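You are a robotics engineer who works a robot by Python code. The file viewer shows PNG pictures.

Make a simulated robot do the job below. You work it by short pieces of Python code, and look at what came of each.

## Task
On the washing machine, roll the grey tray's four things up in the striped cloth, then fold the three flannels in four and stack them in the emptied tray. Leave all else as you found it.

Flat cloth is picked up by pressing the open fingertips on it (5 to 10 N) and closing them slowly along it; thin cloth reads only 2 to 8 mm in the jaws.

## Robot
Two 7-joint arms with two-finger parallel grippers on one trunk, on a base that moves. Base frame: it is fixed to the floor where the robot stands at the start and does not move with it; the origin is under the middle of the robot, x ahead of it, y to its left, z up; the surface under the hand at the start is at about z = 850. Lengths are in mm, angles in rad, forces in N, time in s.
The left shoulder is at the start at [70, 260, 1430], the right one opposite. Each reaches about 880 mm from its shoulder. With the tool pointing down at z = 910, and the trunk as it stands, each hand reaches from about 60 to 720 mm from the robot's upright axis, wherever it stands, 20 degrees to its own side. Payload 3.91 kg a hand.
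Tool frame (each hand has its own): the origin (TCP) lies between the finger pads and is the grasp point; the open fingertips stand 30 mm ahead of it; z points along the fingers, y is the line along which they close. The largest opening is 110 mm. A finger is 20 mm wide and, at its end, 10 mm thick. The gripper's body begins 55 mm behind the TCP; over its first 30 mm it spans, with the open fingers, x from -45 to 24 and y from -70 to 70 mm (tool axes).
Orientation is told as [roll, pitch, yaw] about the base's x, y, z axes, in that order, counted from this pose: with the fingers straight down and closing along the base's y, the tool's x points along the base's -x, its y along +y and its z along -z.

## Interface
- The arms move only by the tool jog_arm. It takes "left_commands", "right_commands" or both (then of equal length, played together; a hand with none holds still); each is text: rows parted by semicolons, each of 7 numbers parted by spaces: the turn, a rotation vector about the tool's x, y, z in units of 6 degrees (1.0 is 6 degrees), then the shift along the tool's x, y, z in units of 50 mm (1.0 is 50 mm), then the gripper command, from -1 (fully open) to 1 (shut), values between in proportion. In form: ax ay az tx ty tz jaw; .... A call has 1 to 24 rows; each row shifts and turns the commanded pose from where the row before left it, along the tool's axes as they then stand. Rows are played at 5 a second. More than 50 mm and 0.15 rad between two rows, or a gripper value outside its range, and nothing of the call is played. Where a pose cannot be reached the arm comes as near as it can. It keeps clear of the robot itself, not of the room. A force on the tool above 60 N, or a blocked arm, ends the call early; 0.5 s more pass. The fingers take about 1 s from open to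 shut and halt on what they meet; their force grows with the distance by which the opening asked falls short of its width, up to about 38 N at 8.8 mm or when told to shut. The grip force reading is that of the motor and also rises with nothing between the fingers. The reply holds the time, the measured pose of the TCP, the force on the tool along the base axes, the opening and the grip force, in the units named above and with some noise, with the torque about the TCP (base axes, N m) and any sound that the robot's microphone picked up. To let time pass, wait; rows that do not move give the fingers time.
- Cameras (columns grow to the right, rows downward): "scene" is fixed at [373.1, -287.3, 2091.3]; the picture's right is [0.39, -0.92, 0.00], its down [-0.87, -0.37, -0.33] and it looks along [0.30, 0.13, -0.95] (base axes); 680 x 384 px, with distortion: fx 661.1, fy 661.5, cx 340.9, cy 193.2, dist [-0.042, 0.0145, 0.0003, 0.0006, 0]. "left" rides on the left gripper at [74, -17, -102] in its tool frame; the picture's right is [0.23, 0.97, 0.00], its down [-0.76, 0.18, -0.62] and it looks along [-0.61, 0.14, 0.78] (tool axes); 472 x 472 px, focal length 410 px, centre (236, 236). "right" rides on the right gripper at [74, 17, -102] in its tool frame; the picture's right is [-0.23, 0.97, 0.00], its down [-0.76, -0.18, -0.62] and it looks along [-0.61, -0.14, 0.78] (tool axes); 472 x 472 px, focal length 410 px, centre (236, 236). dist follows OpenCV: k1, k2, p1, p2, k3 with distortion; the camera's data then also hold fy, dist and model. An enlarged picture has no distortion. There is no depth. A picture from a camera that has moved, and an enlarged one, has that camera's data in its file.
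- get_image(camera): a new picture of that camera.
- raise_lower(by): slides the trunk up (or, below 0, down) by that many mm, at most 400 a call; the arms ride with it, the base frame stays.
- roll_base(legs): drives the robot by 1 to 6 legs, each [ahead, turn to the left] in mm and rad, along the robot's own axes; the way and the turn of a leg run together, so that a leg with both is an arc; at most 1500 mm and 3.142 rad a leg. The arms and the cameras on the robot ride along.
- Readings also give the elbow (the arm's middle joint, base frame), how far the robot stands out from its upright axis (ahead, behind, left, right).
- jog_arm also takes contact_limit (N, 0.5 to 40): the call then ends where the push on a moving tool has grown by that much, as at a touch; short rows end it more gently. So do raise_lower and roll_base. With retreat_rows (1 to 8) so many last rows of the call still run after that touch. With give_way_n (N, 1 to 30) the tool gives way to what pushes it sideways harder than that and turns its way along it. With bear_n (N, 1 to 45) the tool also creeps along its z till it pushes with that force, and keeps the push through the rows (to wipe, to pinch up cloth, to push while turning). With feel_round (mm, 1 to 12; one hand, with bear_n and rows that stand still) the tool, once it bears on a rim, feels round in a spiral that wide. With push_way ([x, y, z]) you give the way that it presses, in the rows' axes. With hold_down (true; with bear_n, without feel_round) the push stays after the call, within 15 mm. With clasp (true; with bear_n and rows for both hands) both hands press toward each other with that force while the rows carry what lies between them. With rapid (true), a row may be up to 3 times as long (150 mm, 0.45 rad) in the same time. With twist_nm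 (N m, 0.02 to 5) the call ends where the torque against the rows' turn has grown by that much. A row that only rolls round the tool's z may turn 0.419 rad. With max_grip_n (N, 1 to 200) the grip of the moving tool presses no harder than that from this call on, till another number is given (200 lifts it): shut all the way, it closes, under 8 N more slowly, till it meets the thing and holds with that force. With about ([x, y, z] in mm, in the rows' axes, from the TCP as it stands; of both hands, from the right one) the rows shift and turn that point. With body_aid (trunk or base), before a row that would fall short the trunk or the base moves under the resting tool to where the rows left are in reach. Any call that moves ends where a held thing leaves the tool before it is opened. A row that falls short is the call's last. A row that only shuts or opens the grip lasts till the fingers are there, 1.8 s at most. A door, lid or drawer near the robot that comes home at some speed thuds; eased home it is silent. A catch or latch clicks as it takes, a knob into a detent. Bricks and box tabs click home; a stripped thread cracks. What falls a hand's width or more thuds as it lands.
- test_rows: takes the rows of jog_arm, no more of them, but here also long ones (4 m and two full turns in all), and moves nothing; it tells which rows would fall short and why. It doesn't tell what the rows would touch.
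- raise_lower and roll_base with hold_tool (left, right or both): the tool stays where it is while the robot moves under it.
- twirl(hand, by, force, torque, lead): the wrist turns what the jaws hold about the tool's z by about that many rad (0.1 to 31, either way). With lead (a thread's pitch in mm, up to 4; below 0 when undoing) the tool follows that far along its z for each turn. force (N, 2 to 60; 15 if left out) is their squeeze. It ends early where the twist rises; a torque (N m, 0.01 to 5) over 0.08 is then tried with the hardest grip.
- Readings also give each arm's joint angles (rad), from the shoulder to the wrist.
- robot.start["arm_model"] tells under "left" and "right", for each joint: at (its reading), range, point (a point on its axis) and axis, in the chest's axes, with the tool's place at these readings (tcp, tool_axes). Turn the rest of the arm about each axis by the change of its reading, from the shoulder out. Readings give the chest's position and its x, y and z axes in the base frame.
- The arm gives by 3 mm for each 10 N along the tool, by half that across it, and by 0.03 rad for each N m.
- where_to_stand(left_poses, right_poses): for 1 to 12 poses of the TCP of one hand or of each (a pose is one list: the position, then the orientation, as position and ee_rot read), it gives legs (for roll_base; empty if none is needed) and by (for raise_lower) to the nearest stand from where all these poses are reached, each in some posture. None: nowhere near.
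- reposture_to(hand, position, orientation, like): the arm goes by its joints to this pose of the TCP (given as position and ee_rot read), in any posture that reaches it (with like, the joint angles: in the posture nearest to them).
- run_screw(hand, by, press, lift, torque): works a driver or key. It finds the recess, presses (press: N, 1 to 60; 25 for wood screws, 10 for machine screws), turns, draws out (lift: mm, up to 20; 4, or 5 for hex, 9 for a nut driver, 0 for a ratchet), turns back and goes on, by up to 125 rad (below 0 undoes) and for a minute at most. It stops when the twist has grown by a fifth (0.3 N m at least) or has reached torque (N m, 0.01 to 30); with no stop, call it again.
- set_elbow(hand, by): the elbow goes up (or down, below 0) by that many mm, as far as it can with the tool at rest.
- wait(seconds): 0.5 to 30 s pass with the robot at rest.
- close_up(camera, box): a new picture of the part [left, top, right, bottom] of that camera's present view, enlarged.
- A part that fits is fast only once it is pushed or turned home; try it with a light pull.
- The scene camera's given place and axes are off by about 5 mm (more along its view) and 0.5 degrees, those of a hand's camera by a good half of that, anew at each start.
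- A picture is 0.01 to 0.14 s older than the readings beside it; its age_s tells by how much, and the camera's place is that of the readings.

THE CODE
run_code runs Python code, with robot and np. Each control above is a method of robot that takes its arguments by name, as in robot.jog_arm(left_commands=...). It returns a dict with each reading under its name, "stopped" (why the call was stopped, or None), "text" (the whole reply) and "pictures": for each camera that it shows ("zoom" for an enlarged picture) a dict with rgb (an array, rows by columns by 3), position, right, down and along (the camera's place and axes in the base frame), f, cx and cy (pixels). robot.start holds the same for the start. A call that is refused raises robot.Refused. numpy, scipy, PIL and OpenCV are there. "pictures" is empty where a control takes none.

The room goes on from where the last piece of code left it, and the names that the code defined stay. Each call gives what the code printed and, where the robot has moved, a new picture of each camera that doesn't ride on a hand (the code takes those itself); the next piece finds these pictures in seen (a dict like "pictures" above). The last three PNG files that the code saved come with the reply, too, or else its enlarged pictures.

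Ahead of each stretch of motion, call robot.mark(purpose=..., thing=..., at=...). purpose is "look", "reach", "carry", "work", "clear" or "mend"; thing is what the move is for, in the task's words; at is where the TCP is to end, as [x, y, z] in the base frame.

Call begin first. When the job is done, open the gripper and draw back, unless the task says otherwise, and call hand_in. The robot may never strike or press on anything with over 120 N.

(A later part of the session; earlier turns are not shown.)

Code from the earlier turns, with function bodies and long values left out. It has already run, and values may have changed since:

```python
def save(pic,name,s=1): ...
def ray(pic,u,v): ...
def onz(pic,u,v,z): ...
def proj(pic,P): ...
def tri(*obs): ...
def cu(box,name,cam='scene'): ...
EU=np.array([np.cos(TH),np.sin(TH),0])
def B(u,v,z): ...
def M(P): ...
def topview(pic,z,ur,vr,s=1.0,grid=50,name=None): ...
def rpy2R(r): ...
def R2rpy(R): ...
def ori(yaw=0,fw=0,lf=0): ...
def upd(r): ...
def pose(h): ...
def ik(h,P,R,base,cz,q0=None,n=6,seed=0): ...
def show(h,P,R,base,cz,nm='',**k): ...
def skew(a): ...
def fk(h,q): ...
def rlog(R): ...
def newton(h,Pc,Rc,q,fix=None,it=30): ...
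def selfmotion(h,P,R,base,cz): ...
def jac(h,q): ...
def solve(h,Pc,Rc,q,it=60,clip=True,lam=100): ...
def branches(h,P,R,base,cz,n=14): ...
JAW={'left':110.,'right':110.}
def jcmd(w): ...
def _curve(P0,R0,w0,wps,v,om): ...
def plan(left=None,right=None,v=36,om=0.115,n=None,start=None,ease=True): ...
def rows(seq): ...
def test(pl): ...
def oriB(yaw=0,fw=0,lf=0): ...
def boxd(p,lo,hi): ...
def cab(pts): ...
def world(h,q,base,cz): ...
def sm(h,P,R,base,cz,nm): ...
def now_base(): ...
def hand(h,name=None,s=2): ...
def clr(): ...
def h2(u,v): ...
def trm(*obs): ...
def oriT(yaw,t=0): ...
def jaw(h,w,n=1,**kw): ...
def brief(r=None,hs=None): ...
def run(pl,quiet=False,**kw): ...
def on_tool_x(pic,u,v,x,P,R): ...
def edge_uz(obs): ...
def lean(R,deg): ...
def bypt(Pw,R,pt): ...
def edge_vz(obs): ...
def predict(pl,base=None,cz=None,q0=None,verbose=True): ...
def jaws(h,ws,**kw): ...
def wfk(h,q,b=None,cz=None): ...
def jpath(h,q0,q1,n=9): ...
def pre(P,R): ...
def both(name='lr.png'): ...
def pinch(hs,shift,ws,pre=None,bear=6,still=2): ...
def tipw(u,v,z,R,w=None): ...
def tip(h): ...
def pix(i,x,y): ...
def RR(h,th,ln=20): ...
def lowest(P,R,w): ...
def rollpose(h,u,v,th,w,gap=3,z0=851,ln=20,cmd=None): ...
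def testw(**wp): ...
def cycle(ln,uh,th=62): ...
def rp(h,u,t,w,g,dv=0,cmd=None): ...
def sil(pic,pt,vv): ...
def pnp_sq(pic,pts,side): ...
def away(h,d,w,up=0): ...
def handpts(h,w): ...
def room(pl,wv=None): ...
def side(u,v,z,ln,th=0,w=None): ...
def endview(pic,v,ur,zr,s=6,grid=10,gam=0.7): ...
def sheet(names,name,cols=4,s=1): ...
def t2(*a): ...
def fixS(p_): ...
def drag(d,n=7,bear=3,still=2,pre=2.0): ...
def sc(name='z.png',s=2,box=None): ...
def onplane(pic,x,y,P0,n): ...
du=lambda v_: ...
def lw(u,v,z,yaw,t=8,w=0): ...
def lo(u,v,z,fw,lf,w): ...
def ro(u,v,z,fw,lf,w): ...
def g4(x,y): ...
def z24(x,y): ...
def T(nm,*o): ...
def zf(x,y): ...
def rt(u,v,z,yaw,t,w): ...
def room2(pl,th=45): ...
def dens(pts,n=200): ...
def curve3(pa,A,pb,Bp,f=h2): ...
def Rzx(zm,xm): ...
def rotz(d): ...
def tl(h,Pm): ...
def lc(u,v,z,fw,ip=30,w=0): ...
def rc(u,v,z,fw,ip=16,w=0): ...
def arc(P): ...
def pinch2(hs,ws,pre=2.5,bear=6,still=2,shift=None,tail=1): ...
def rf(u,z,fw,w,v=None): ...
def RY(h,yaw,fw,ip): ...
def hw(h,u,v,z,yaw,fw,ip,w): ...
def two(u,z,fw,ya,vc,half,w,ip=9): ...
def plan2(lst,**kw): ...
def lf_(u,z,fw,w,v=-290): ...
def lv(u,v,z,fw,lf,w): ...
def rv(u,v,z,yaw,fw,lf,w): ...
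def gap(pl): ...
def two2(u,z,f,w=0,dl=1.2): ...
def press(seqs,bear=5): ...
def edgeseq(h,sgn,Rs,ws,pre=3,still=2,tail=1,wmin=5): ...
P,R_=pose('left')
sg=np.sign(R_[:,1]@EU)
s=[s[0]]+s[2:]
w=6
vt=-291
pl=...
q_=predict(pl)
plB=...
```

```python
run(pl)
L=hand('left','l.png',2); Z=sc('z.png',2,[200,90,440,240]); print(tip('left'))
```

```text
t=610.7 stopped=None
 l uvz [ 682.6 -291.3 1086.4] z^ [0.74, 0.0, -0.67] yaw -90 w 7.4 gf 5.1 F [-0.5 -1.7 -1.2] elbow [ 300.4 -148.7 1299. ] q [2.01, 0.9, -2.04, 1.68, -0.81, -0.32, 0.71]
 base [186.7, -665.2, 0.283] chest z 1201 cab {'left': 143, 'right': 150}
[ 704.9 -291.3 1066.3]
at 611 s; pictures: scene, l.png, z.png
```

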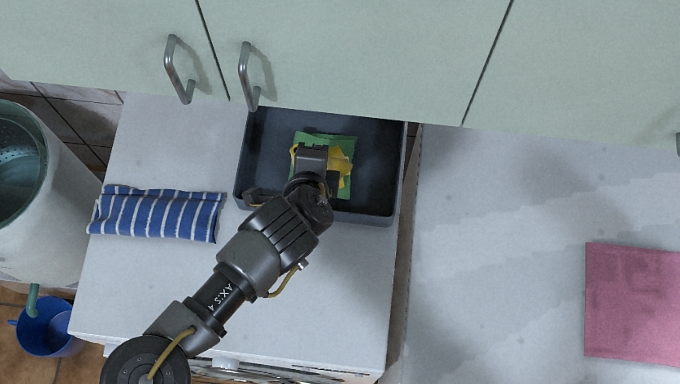

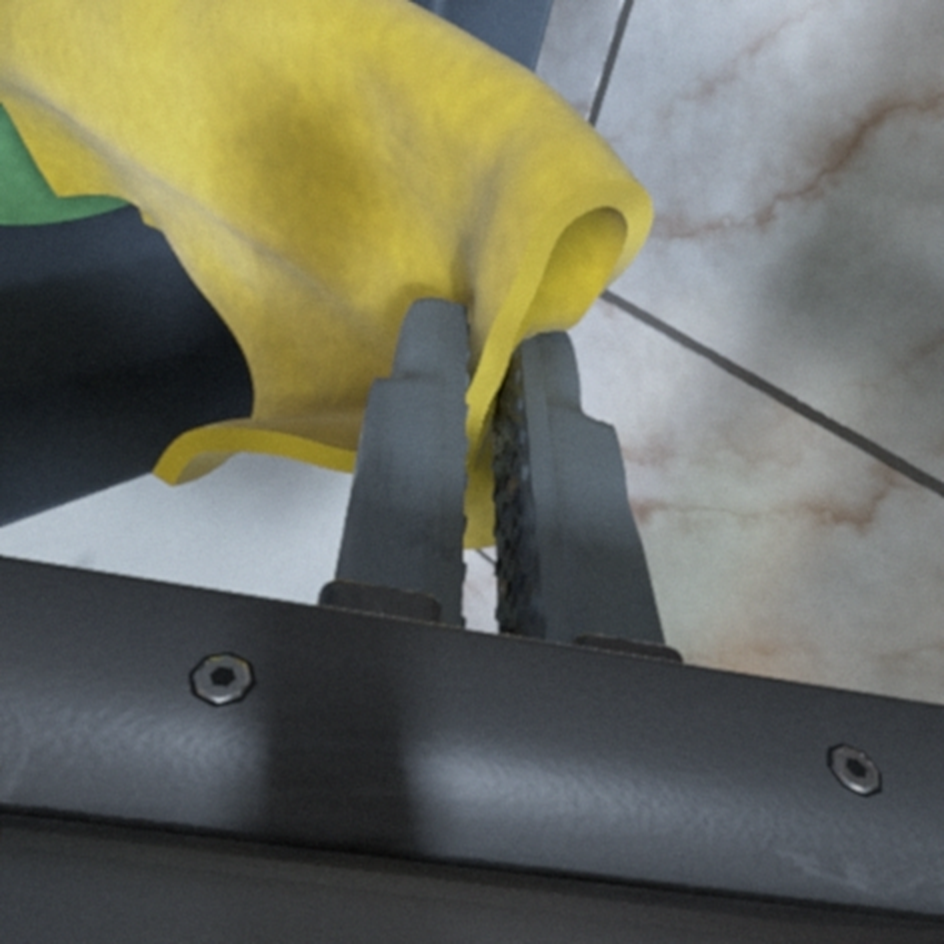

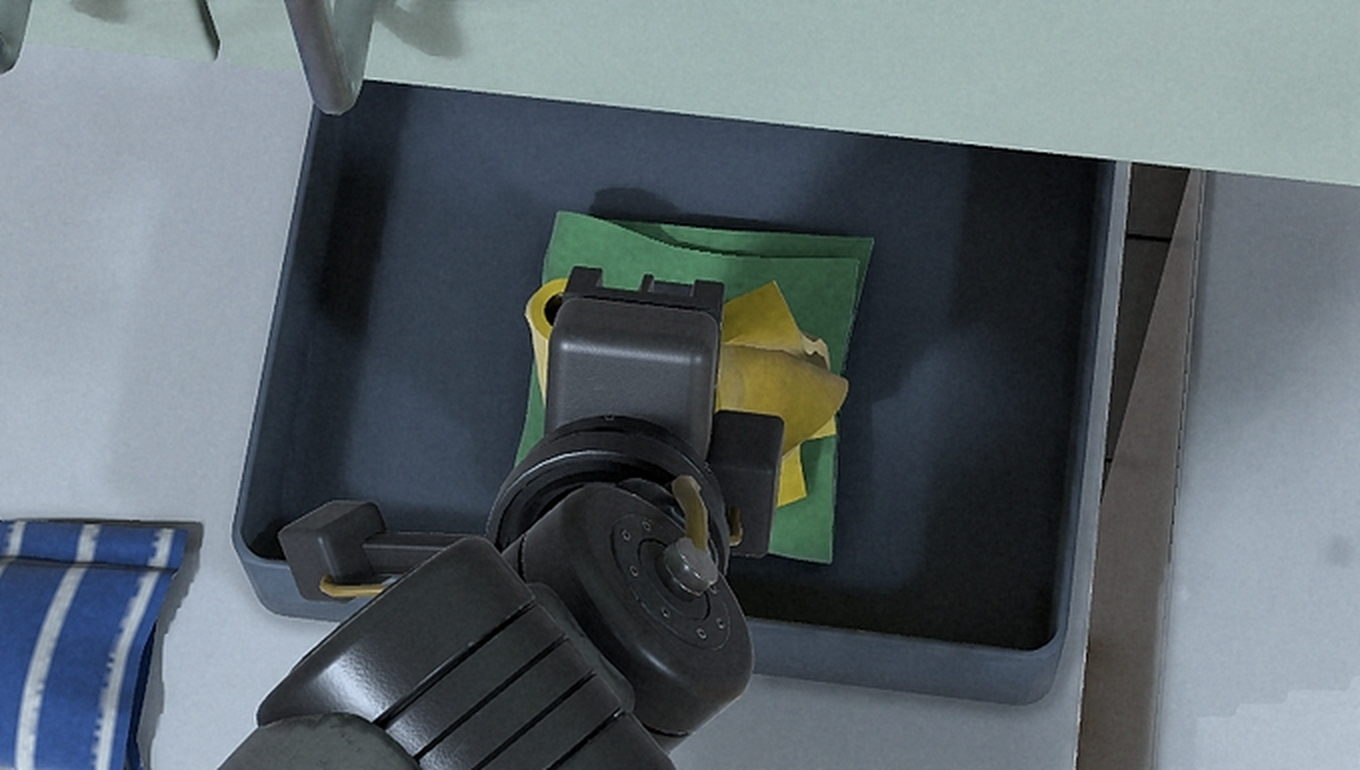

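```python
b=fixS(cu([315,135,365,195],'b.png')); save(b,'b.png',2)
for nm,x,y in[('far corner',776,283),('near corner',805,497),('c3',835,432),('c4',847,385)]:
    print(nm,[np.round(M(onz(Z,*h2(x,y),z))).tolist() for z in (890,910,960,1010,1060)])
T('near bottom corner',(L,*h2(55,195)),(Z,*h2(805,497)))
T('A top corner',(L,*h2(168,483)),(Z,*h2(835,432)))
T('A top corner',(L,*h2(168,483)),(Z,*h2(847,385)))
T('tube',(L,*h2(640,195)),(Z,*h2(535,295)))
```

```text
far corner [[797.0, -317.0, 890.0], [789.0, -318.0, 910.0], [767.0, -321.0, 960.0], [746.0, -324.0, 1010.0], [725.0, -327.0, 1060.0]]
near corner [[712.0, -339.0, 890.0], [704.0, -339.0, 910.0], [687.0, -341.0, 960.0], [669.0, -343.0, 1010.0], [651.0, -345.0, 1060.0]]
c3 [[739.0, -347.0, 890.0], [731.0, -347.0, 910.0], [713.0, -349.0, 960.0], [694.0, -350.0, 1010.0], [675.0, -352.0, 1060.0]]
c4 [[758.0, -349.0, 890.0], [751.0, -350.0, 910.0], [731.0, -351.0, 960.0], [711.0, -353.0, 1010.0], [692.0, -354.0, 1060.0]]
near bottom corner [ 712.7 -338.3  889.7] [1. 1.]
A top corner [ 684.7 -352.3 1012.9] [7.7 7.7]
A top corner [ 694.8 -355.9 1010.8] [15.4 15.4]
tube [ 698.3 -252.2 1091.1] [0. 0.]
at 612 s; pictures: b.png
```

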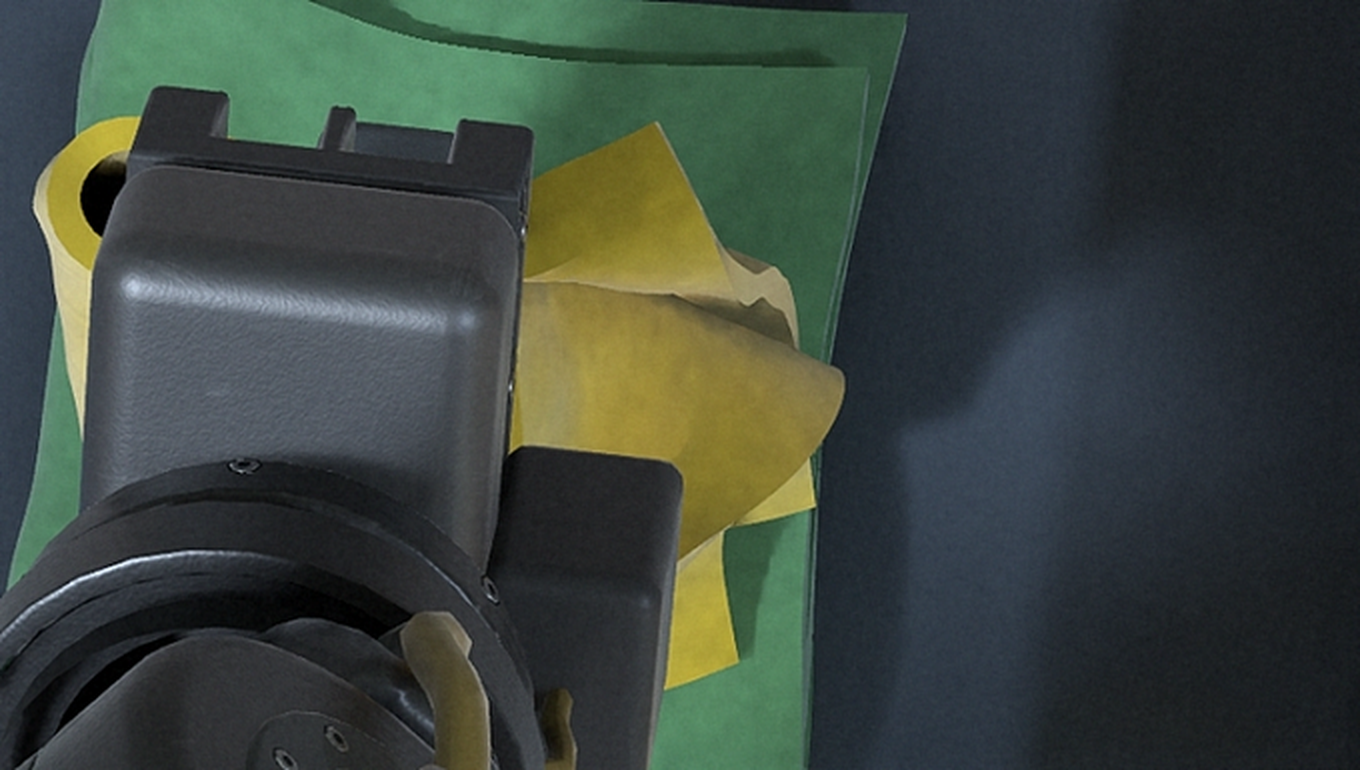

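```python
T('A bottom corner',(L,*h2(141,217)),(Z,*h2(835,432)))
vt=-289
pl=plan(left=[rv(692,vt,1052,-90,48,0,w),rv(704,vt,1042,-90,48,0,w),rv(724,vt,1030,-90,48,0,w),rv(753,vt,1000,-90,47,0,w)],v=13)
predict(pl); room(pl)
robot.mark(purpose='work',thing='yellow flannel',at=lf_(741,900,26,w)[0].tolist())
run(pl)
L=hand('left','l.png',2); Z=fixS(cu([280,120,380,205],'z.png')); save(Z,'z.png',2); print(tip('left'))
```

```text
A bottom corner [ 737.8 -346.6  896.1] [1.3 1.3]
pred left min cab 142 at 0 max err 0.2 [1.85, 0.81, -2.07, 1.45, -0.64, -0.27, 0.61] [ 338.6 -176.5 1263.3]
room left {}
t=614.3 stopped=None
 l uvz [ 730.8 -289.  1020.3] z^ [0.74, 0.0, -0.68] yaw -90 w 7.4 gf 4.6 F [-0.6 -1.4 -0.8] elbow [ 338.8 -174.4 1263. ] q [1.84, 0.8, -2.06, 1.46, -0.64, -0.28, 0.61]
 base [186.7, -665.2, 0.283] chest z 1201 cab {'left': 150, 'right': 150}
[ 752.9 -288.9 1000. ]
at 614 s; pictures: scene, l.png, z.png
```

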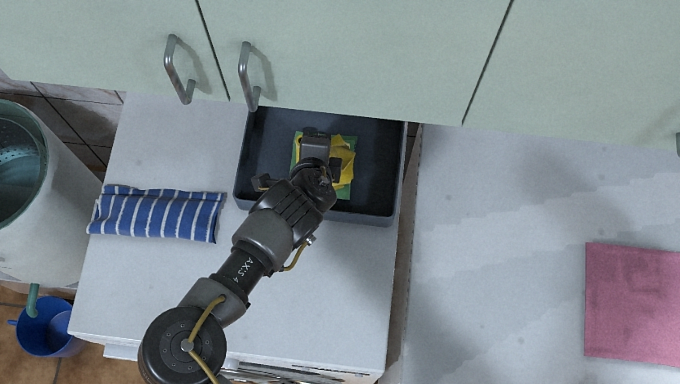

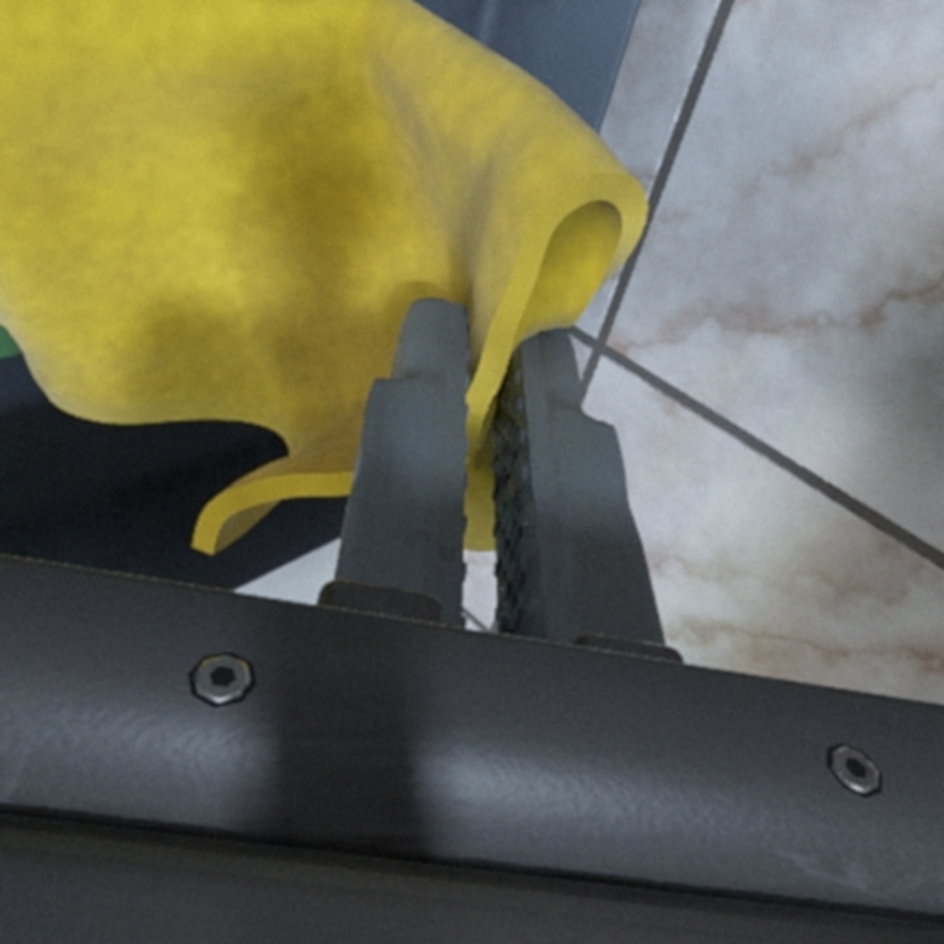

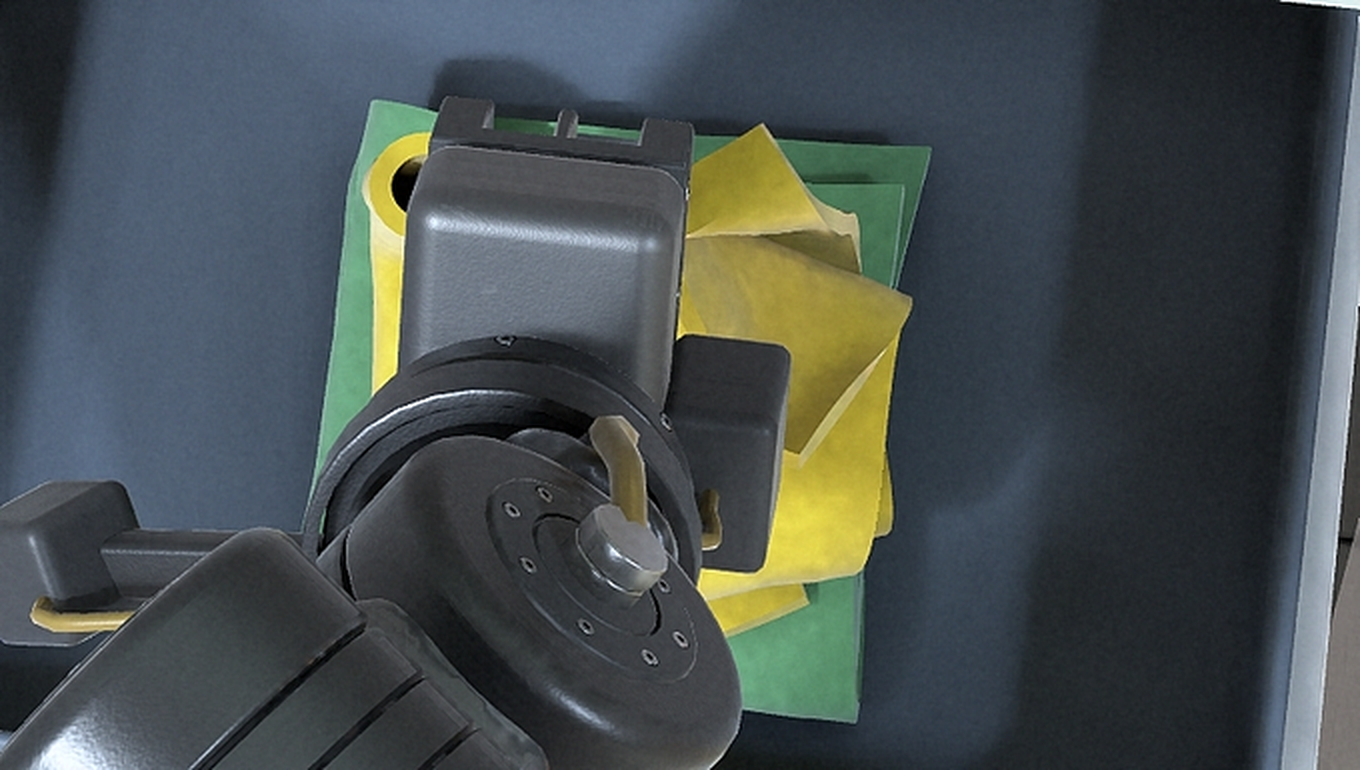

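```python
b=fixS(cu([328,165,362,203],'b.png')); save(b,'b.png',2)
for nm,x,y,z in[('B corner',808,603,877),('B edge',728,635,880),('A edge',865,570,885),('A edge2',700,600,890),('bit',890,530,872),('green NR',858,721,872),('green FR',903,184,872)]:
    print(nm,np.round(M(onz(Z,*h2(x,y),z)),1))
a=cu([0,100,180,300],'a.png','left'); save(a,'a.png',2)
```

```text
B corner [ 716.5 -337.8  877. ]
B edge [ 706.2 -321.7  880. ]
A edge [ 722.6 -349.3  885. ]
A edge2 [ 709.8 -315.4  890. ]
bit [ 737.1 -353.3  872. ]
green NR [ 692.8 -351.4  872. ]
green FR [ 818.6 -347.   872. ]
at 614 s; pictures: b.png, a.png
```

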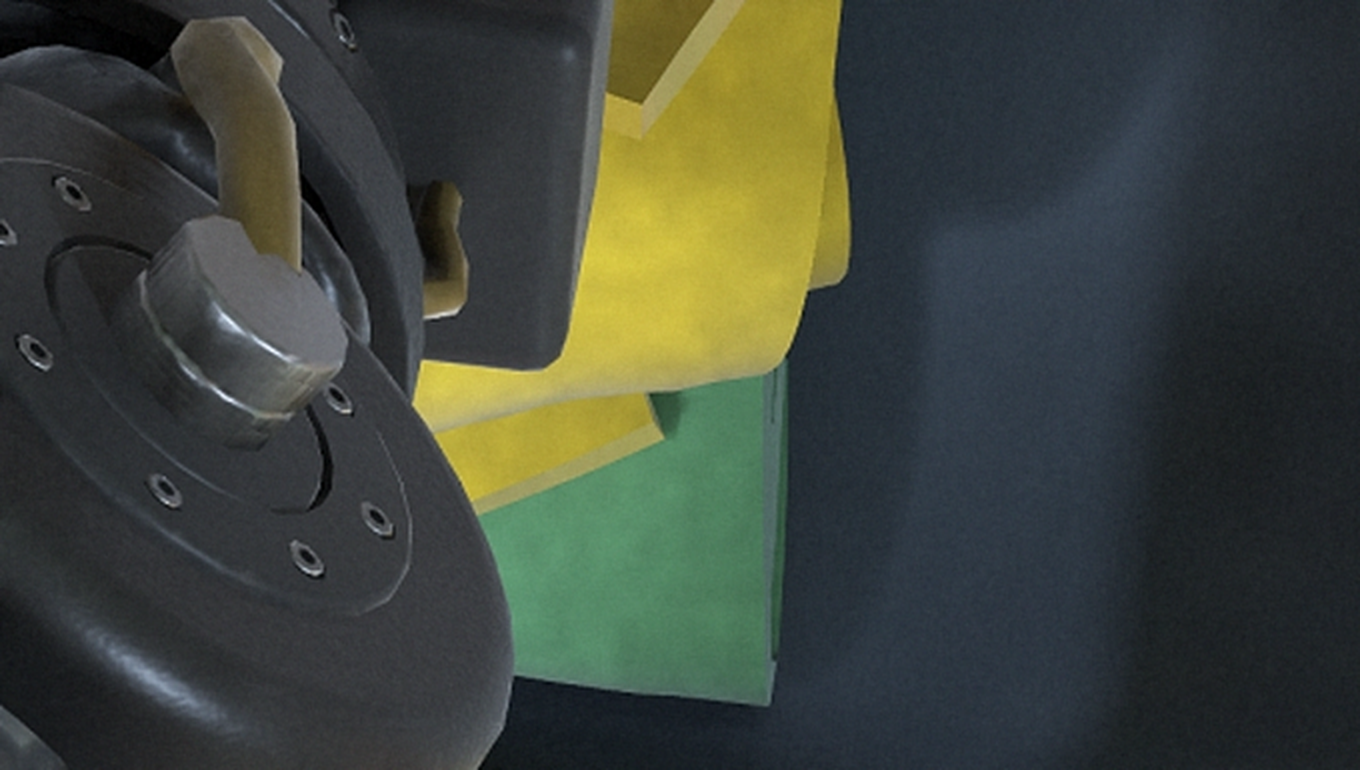

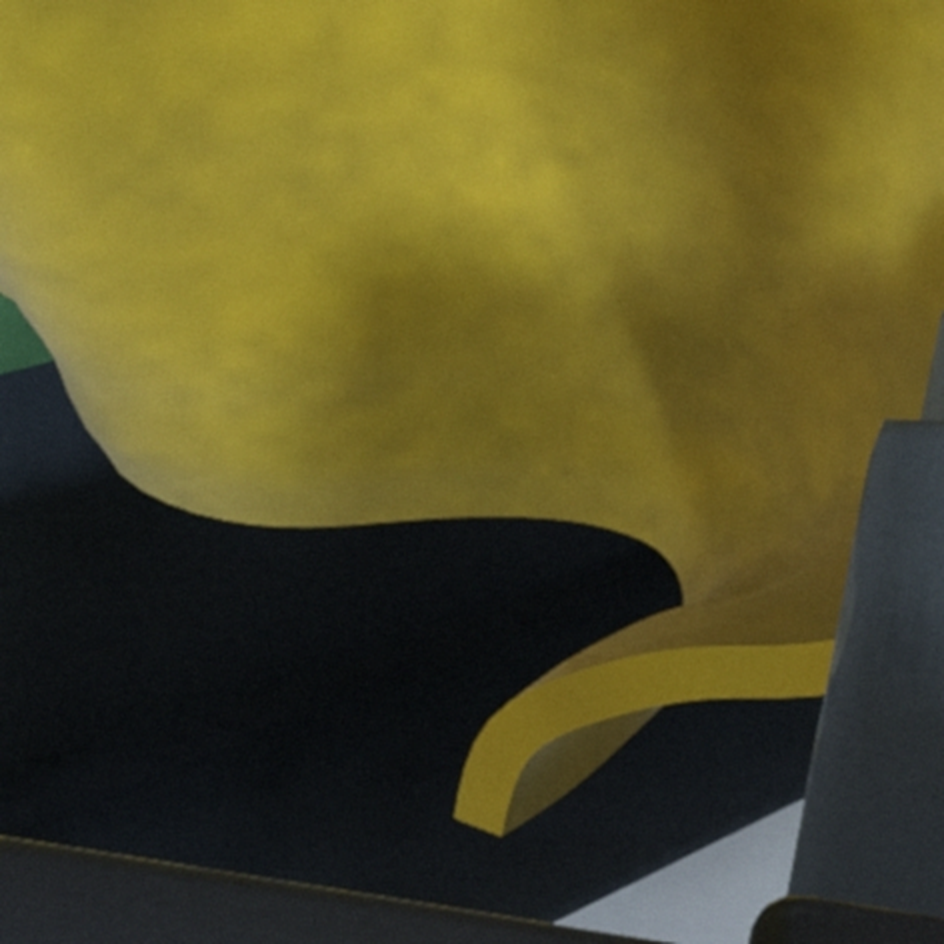

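```python
pl=plan(left=[rv(728,vt,1040,-90,44,0,w),rv(695,vt,1072,-90,37,0,w),rv(660,vt,1068,-90,30,0,w)],v=18)
predict(pl); room(pl); room2(pl,100); test(pl)
robot.mark(purpose='mend',thing='yellow flannel',at=pl['left'][-1][0].tolist())
run(pl)
L=hand('left','l.png',2); Z=fixS(cu([280,140,380,225],'z.png')); save(Z,'z.png',2); print(tip('left'))
```

```text
pred left min cab 110 at 7 max err 0.1 [2.11, 0.82, -2.05, 1.58, -1.1, 0.01, 0.75] [ 308.8 -171.2 1329.9]
room left {}
cupboard left {('wrist', 'cupb'): (64, 6), ('wrist', 'handle'): (58, 8)}
TEST (9 rows): every row is in reach
t=616.6 stopped=None
 l uvz [ 645.1 -289.  1095.1] z^ [0.49, -0.0, -0.87] yaw -90 w 7.4 gf 4.8 F [-0.1 -1.  -0.6] elbow [ 310.5 -171.4 1331. ] q [2.1, 0.82, -2.04, 1.57, -1.11, 0.02, 0.75]
 base [186.7, -665.2, 0.283] chest z 1201 cab {'left': 112, 'right': 150}
[ 659.8 -289.2 1069. ]
at 617 s; pictures: scene, l.png, z.png
```

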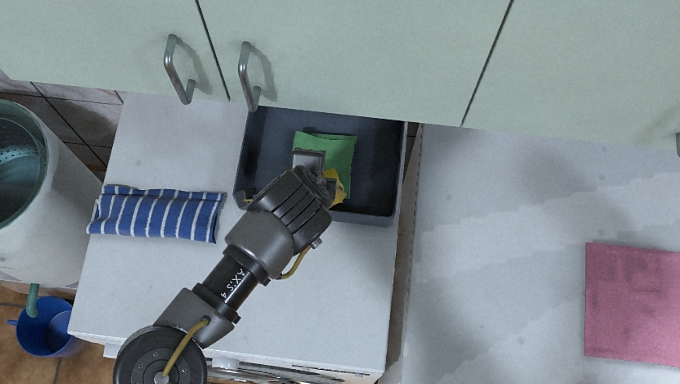

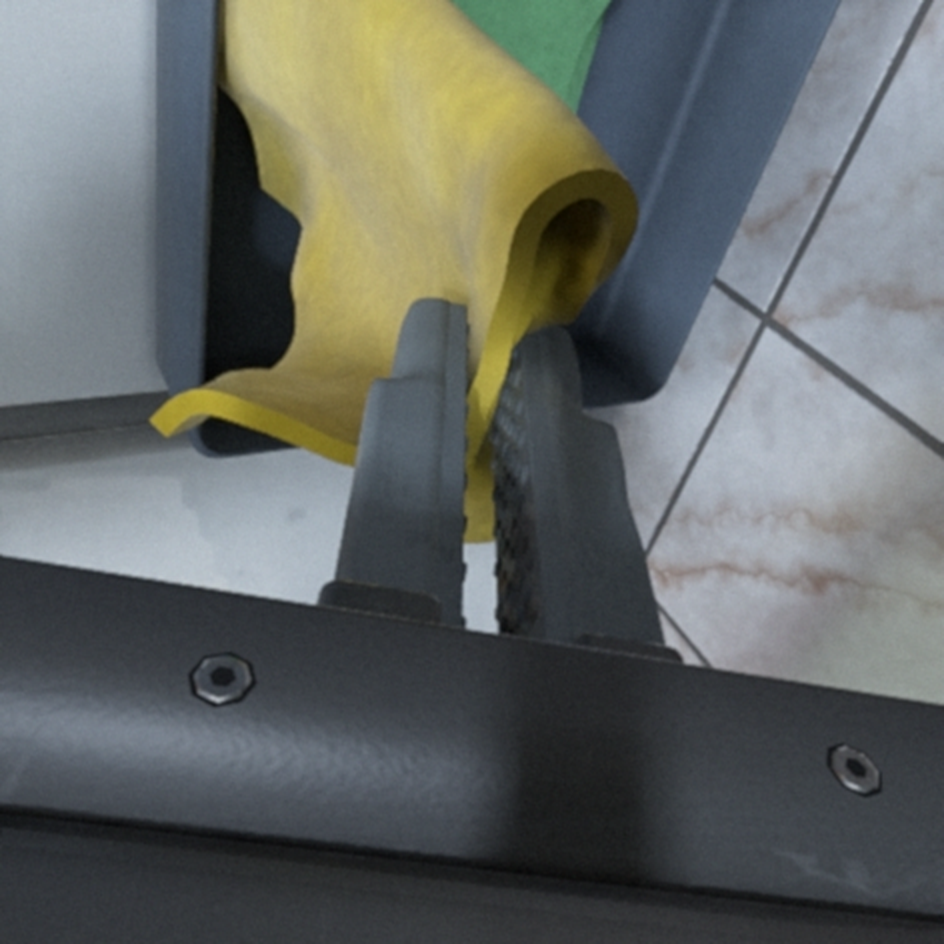

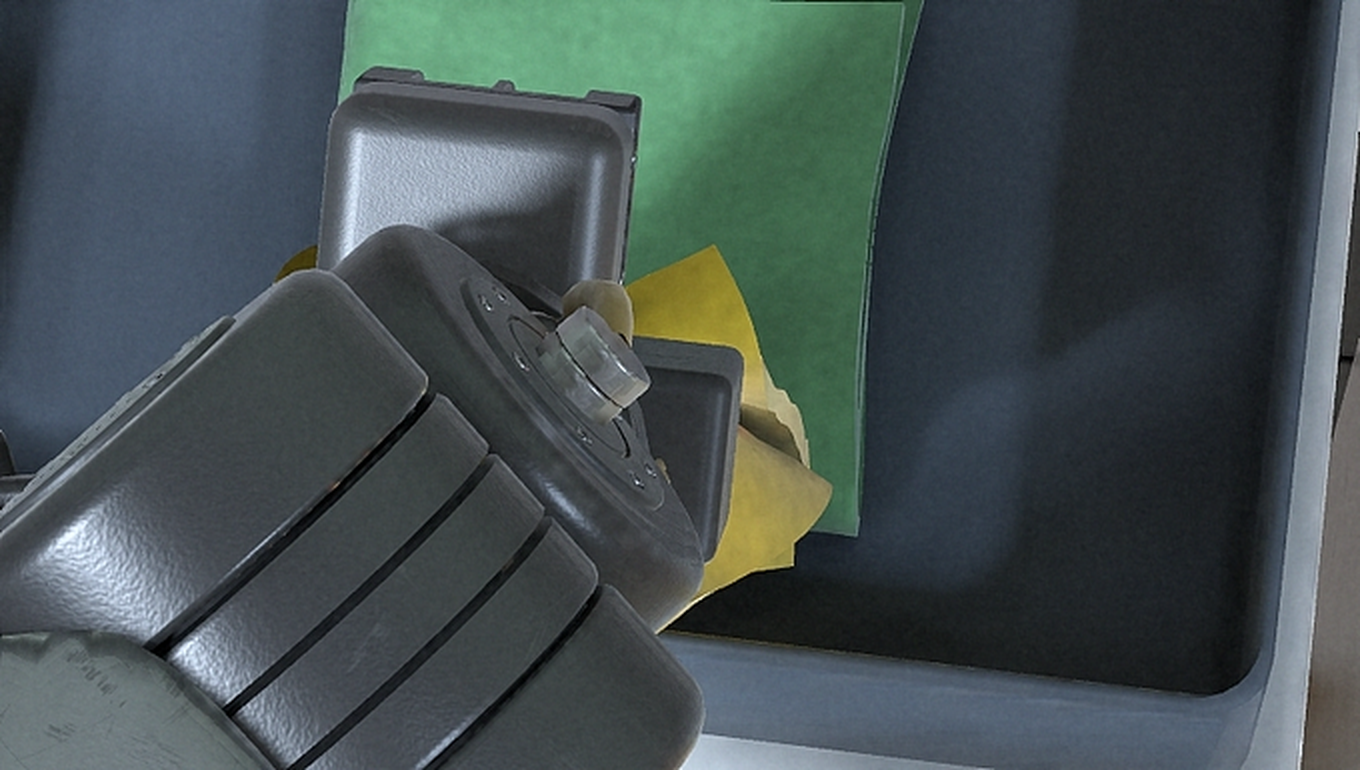

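```python
T('bottom corner',(L,*h2(263,189)),(Z,*h2(793,566)))
T('bottom corner b',(L,*h2(297,216)),(Z,*h2(793,566)))
print([np.round(M(onz(L,*h2(165,435),z))).tolist() for z in (1020,1035,1050)])
a=cu([90,0,200,140],'a.png','left'); save(a,'a.png',2)
```

```text
bottom corner [ 682.3 -338.6  886.6] [1.7 1.7]
bottom corner b [ 680.6 -338.4  910.3] [7.5 7.5]
[[617.0, -341.0, 1020.0], [613.0, -329.0, 1035.0], [610.0, -317.0, 1050.0]]
at 618 s; pictures: a.png
```

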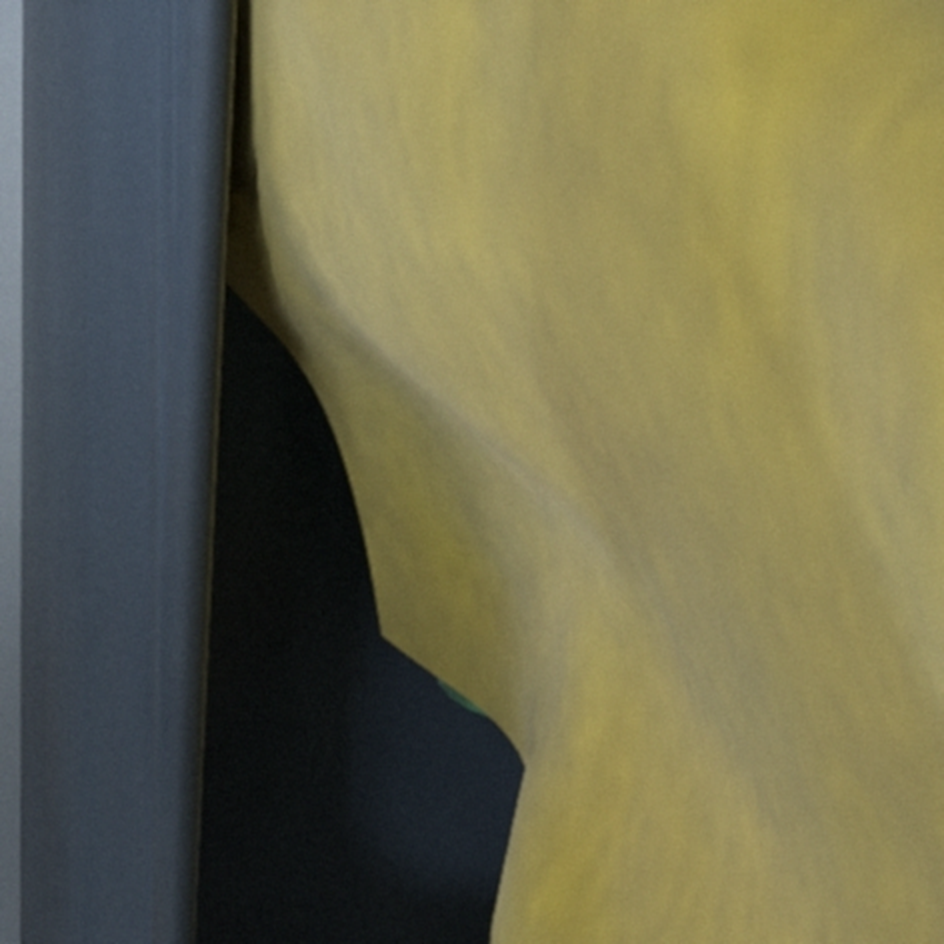

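```python
pl=plan(left=[rv(663,vt,1042,-90,30,0,w),rv(695,vt,1034,-90,34,0,w),rv(728,vt,1026,-90,39,0,w),rv(757,vt,1000,-90,42,0,w)],v=14)
predict(pl); room(pl); room2(pl,100)
robot.mark(purpose='work',thing='yellow flannel',at=lf_(741,900,26,w)[0].tolist())
run(pl)
L=hand('left','l.png',2); Z=fixS(cu([280,120,380,205],'z.png')); save(Z,'z.png',2); print(tip('left'))
```

```text
pred left min cab 111 at 0 max err 0.2 [1.86, 0.75, -2.06, 1.35, -0.73, -0.16, 0.61] [ 351.  -192.5 1270.4]
room left {}
cupboard left {('wrist', 'cupb'): (66, 0), ('wrist', 'handle'): (56, 0)}
t=620.7 stopped=None
 l uvz [ 737.3 -288.1 1021.7] z^ [0.67, 0.01, -0.74] yaw -90 w 7.4 gf 4.5 F [-0.  -1.2 -0.8] elbow [ 351.5 -191.7 1270. ] q [1.85, 0.74, -2.06, 1.35, -0.73, -0.17, 0.62]
 base [186.7, -665.2, 0.283] chest z 1201 cab {'left': 125, 'right': 150}
[ 757.4 -288.   999.4]
at 621 s; pictures: scene, l.png, z.png
```

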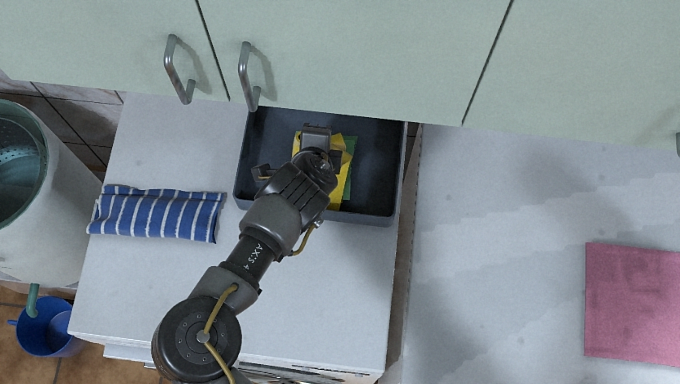

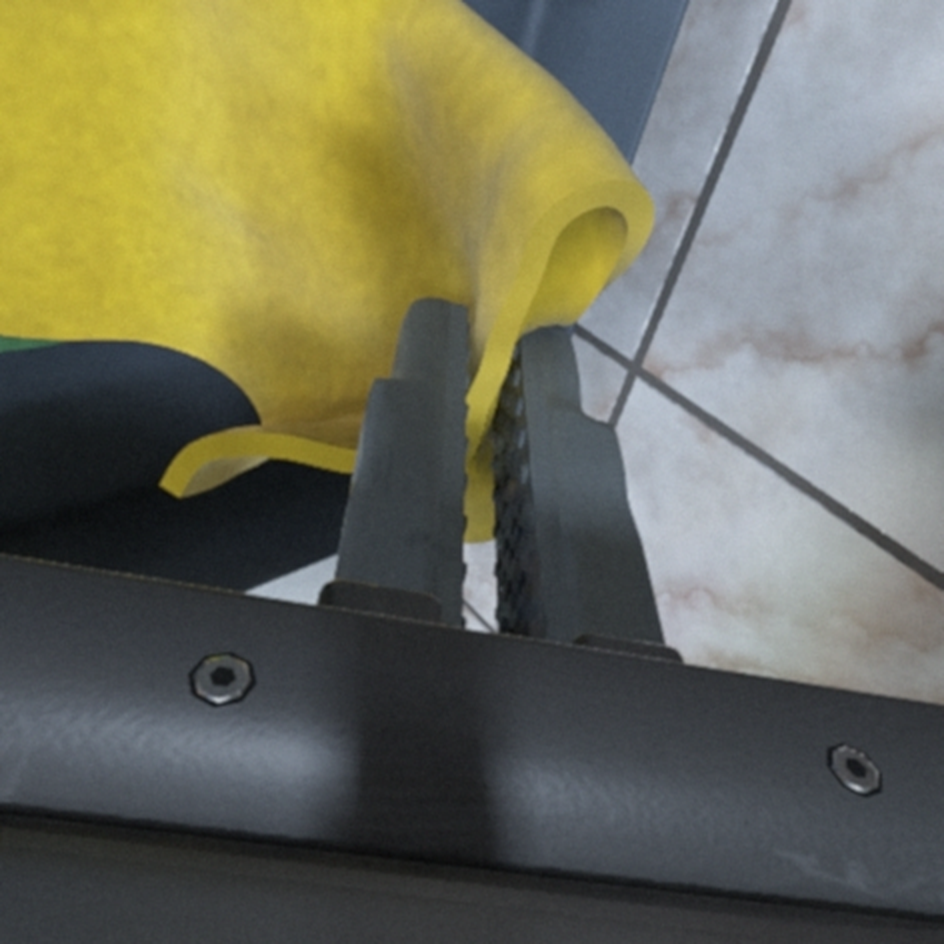

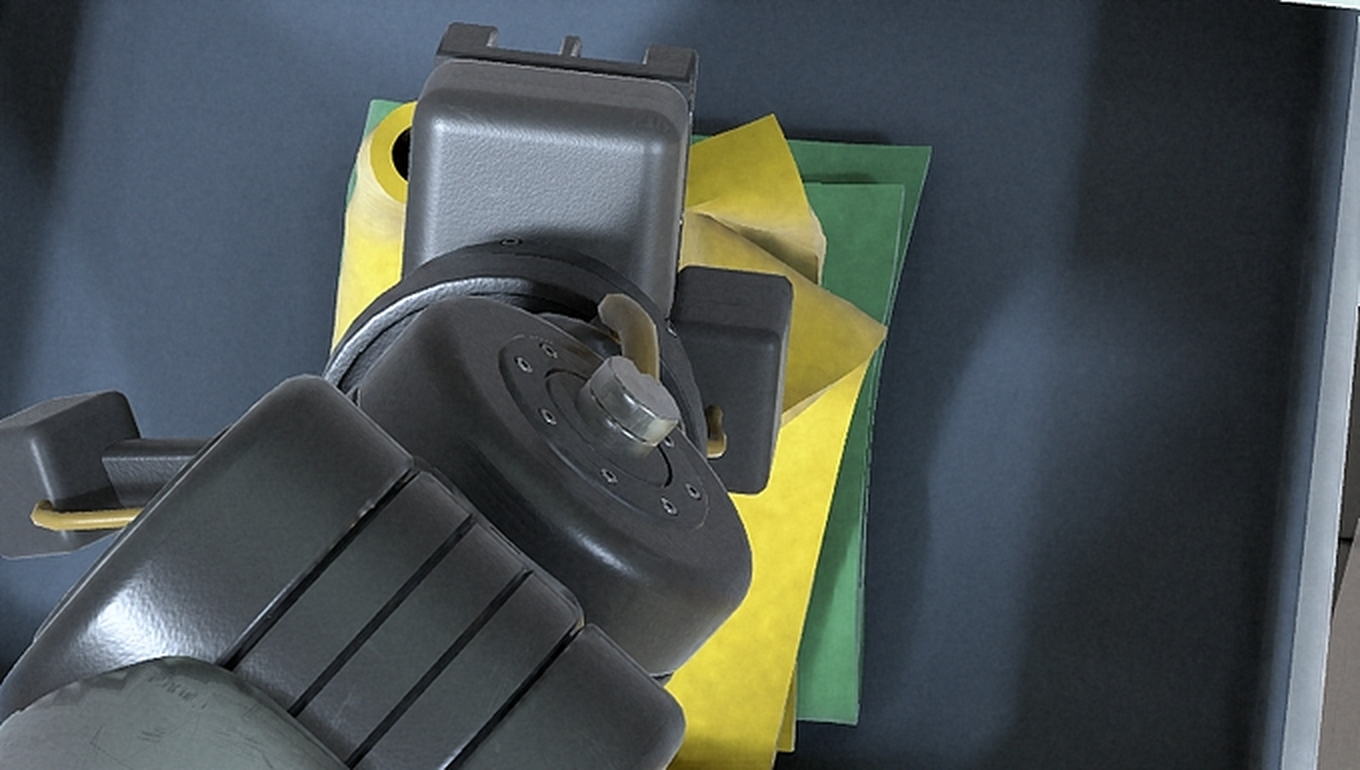

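```python
Z=fixS(cu([280,140,380,225],'z.png')); save(Z,'z.png',2)
```

```text
at 621 s; pictures: z.png
```

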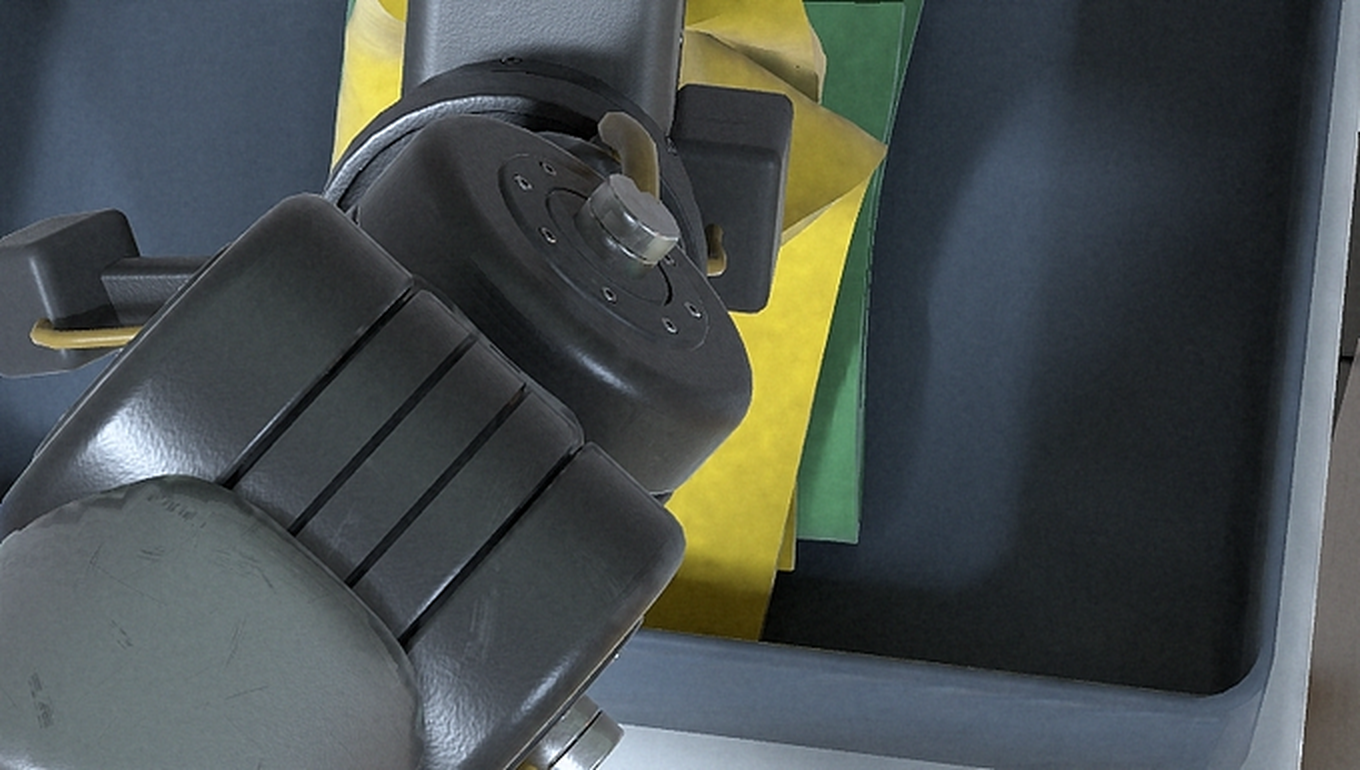

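```python
pl=plan(left=[rv(796,-294,998,-90,46,0,w),rv(805,-296,975,-90,46,0,w),rv(808,-296,950,-90,44,0,w)],v=14)
predict(pl); room(pl); room2(pl,100)
run(pl)
L=hand('left','l.png',2); Z=fixS(cu([280,125,380,210],'z.png')); save(Z,'z.png',2); print(tip('left'))
```

```text
pred left min cab 122 at 2 max err 0.3 [1.7, 0.62, -2.07, 1.08, -0.58, -0.1, 0.55] [ 386.1 -232.5 1229.1]
room left {}
cupboard left {('wrist', 'cupb'): (96, 1)}
t=622.8 stopped=None
 l uvz [ 787.2 -296.6  971.9] z^ [0.7, 0.0, -0.72] yaw -90 w 7.4 gf 5.3 F [-0.4 -1.2 -0.9] elbow [ 385.9 -230.8 1231. ] q [1.71, 0.62, -2.08, 1.09, -0.57, -0.11, 0.56]
 base [186.7, -665.2, 0.283] chest z 1202 cab {'left': 156, 'right': 150}
[ 808.1 -296.6  950.4]
at 623 s; pictures: scene, l.png, z.png
```

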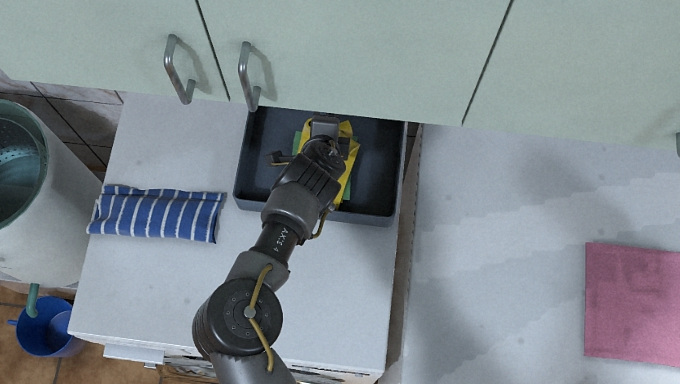

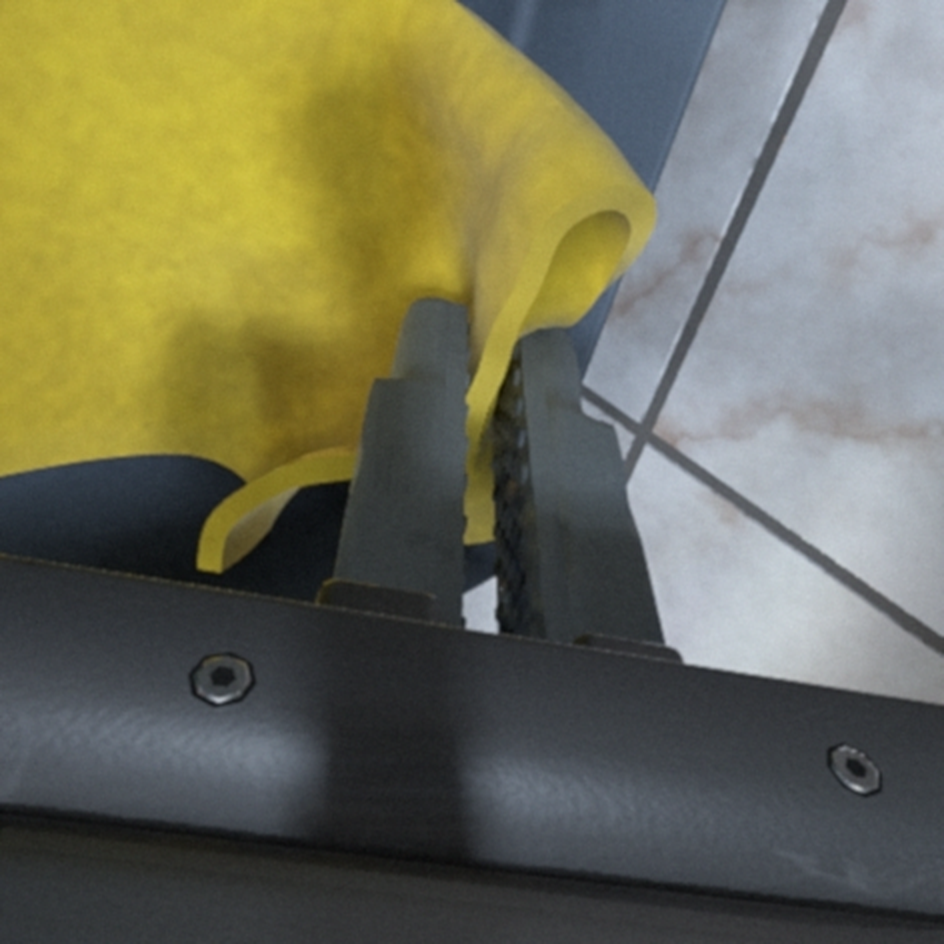

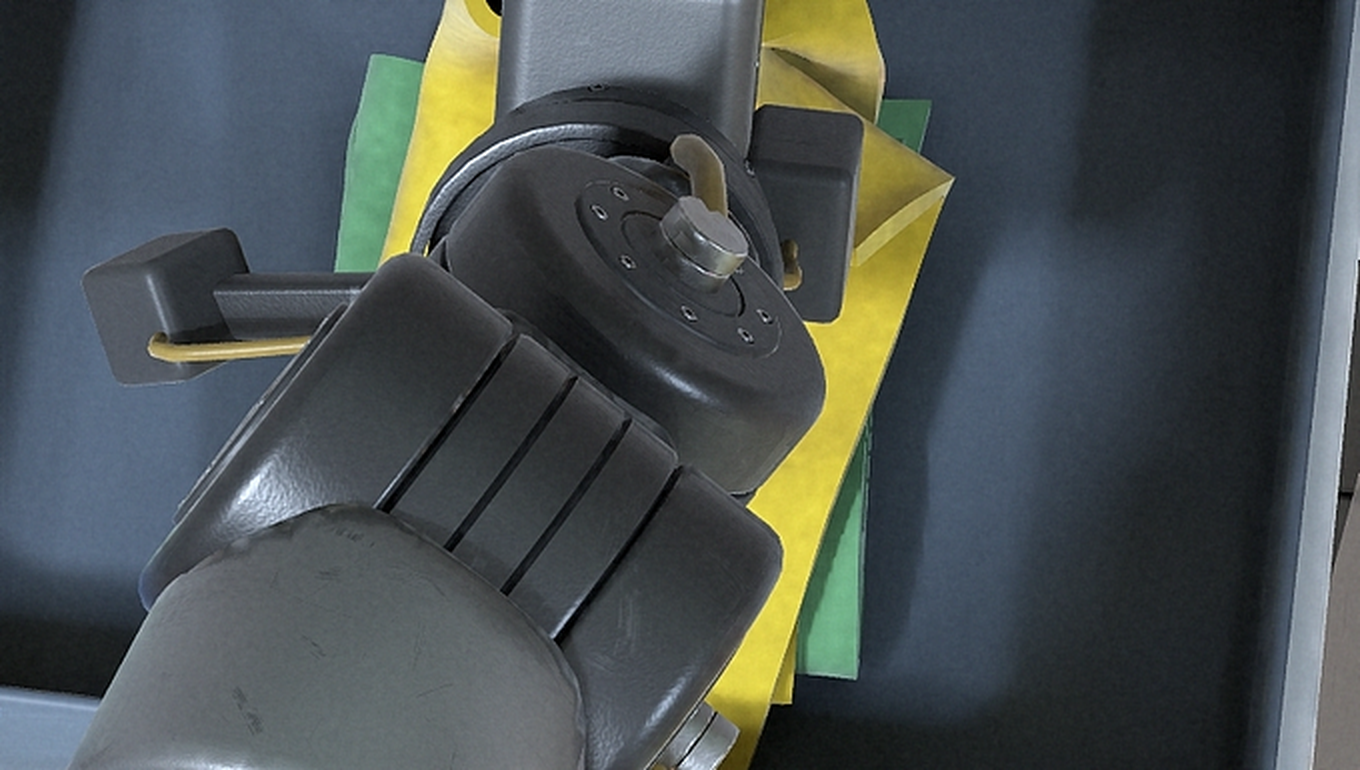

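```python
pl=plan(left=[rv(806,-292,995,-90,47,0,w),rv(821,-290,1010,-90,49,0,w)],v=16)
predict(pl); room(pl); room2(pl,100); test(pl)
run(pl)
Z=fixS(cu([280,135,380,220],'z.png')); save(Z,'z.png',2); print(tip('left'))
```

```text
pred left min cab 119 at 6 max err 0.2 [1.78, 0.65, -2.06, 1.11, -0.57, -0.12, 0.54] [ 377.7 -224.3 1254.5]
room left {}
cupboard left {('wrist', 'cupb'): (100, 6)}
TEST (6 rows): every row is in reach
t=624.5 stopped=None
 l uvz [ 798.5 -289.  1030. ] z^ [0.76, 0.0, -0.65] yaw -90 w 7.4 gf 4.8 F [-0.6 -1.7 -1. ] elbow [ 378.3 -221.3 1252. ] q [1.78, 0.65, -2.04, 1.11, -0.58, -0.13, 0.53]
 base [186.7, -665.2, 0.283] chest z 1202 cab {'left': 118, 'right': 150}
[ 821.1 -289.  1010.4]
at 625 s; pictures: scene, z.png
```

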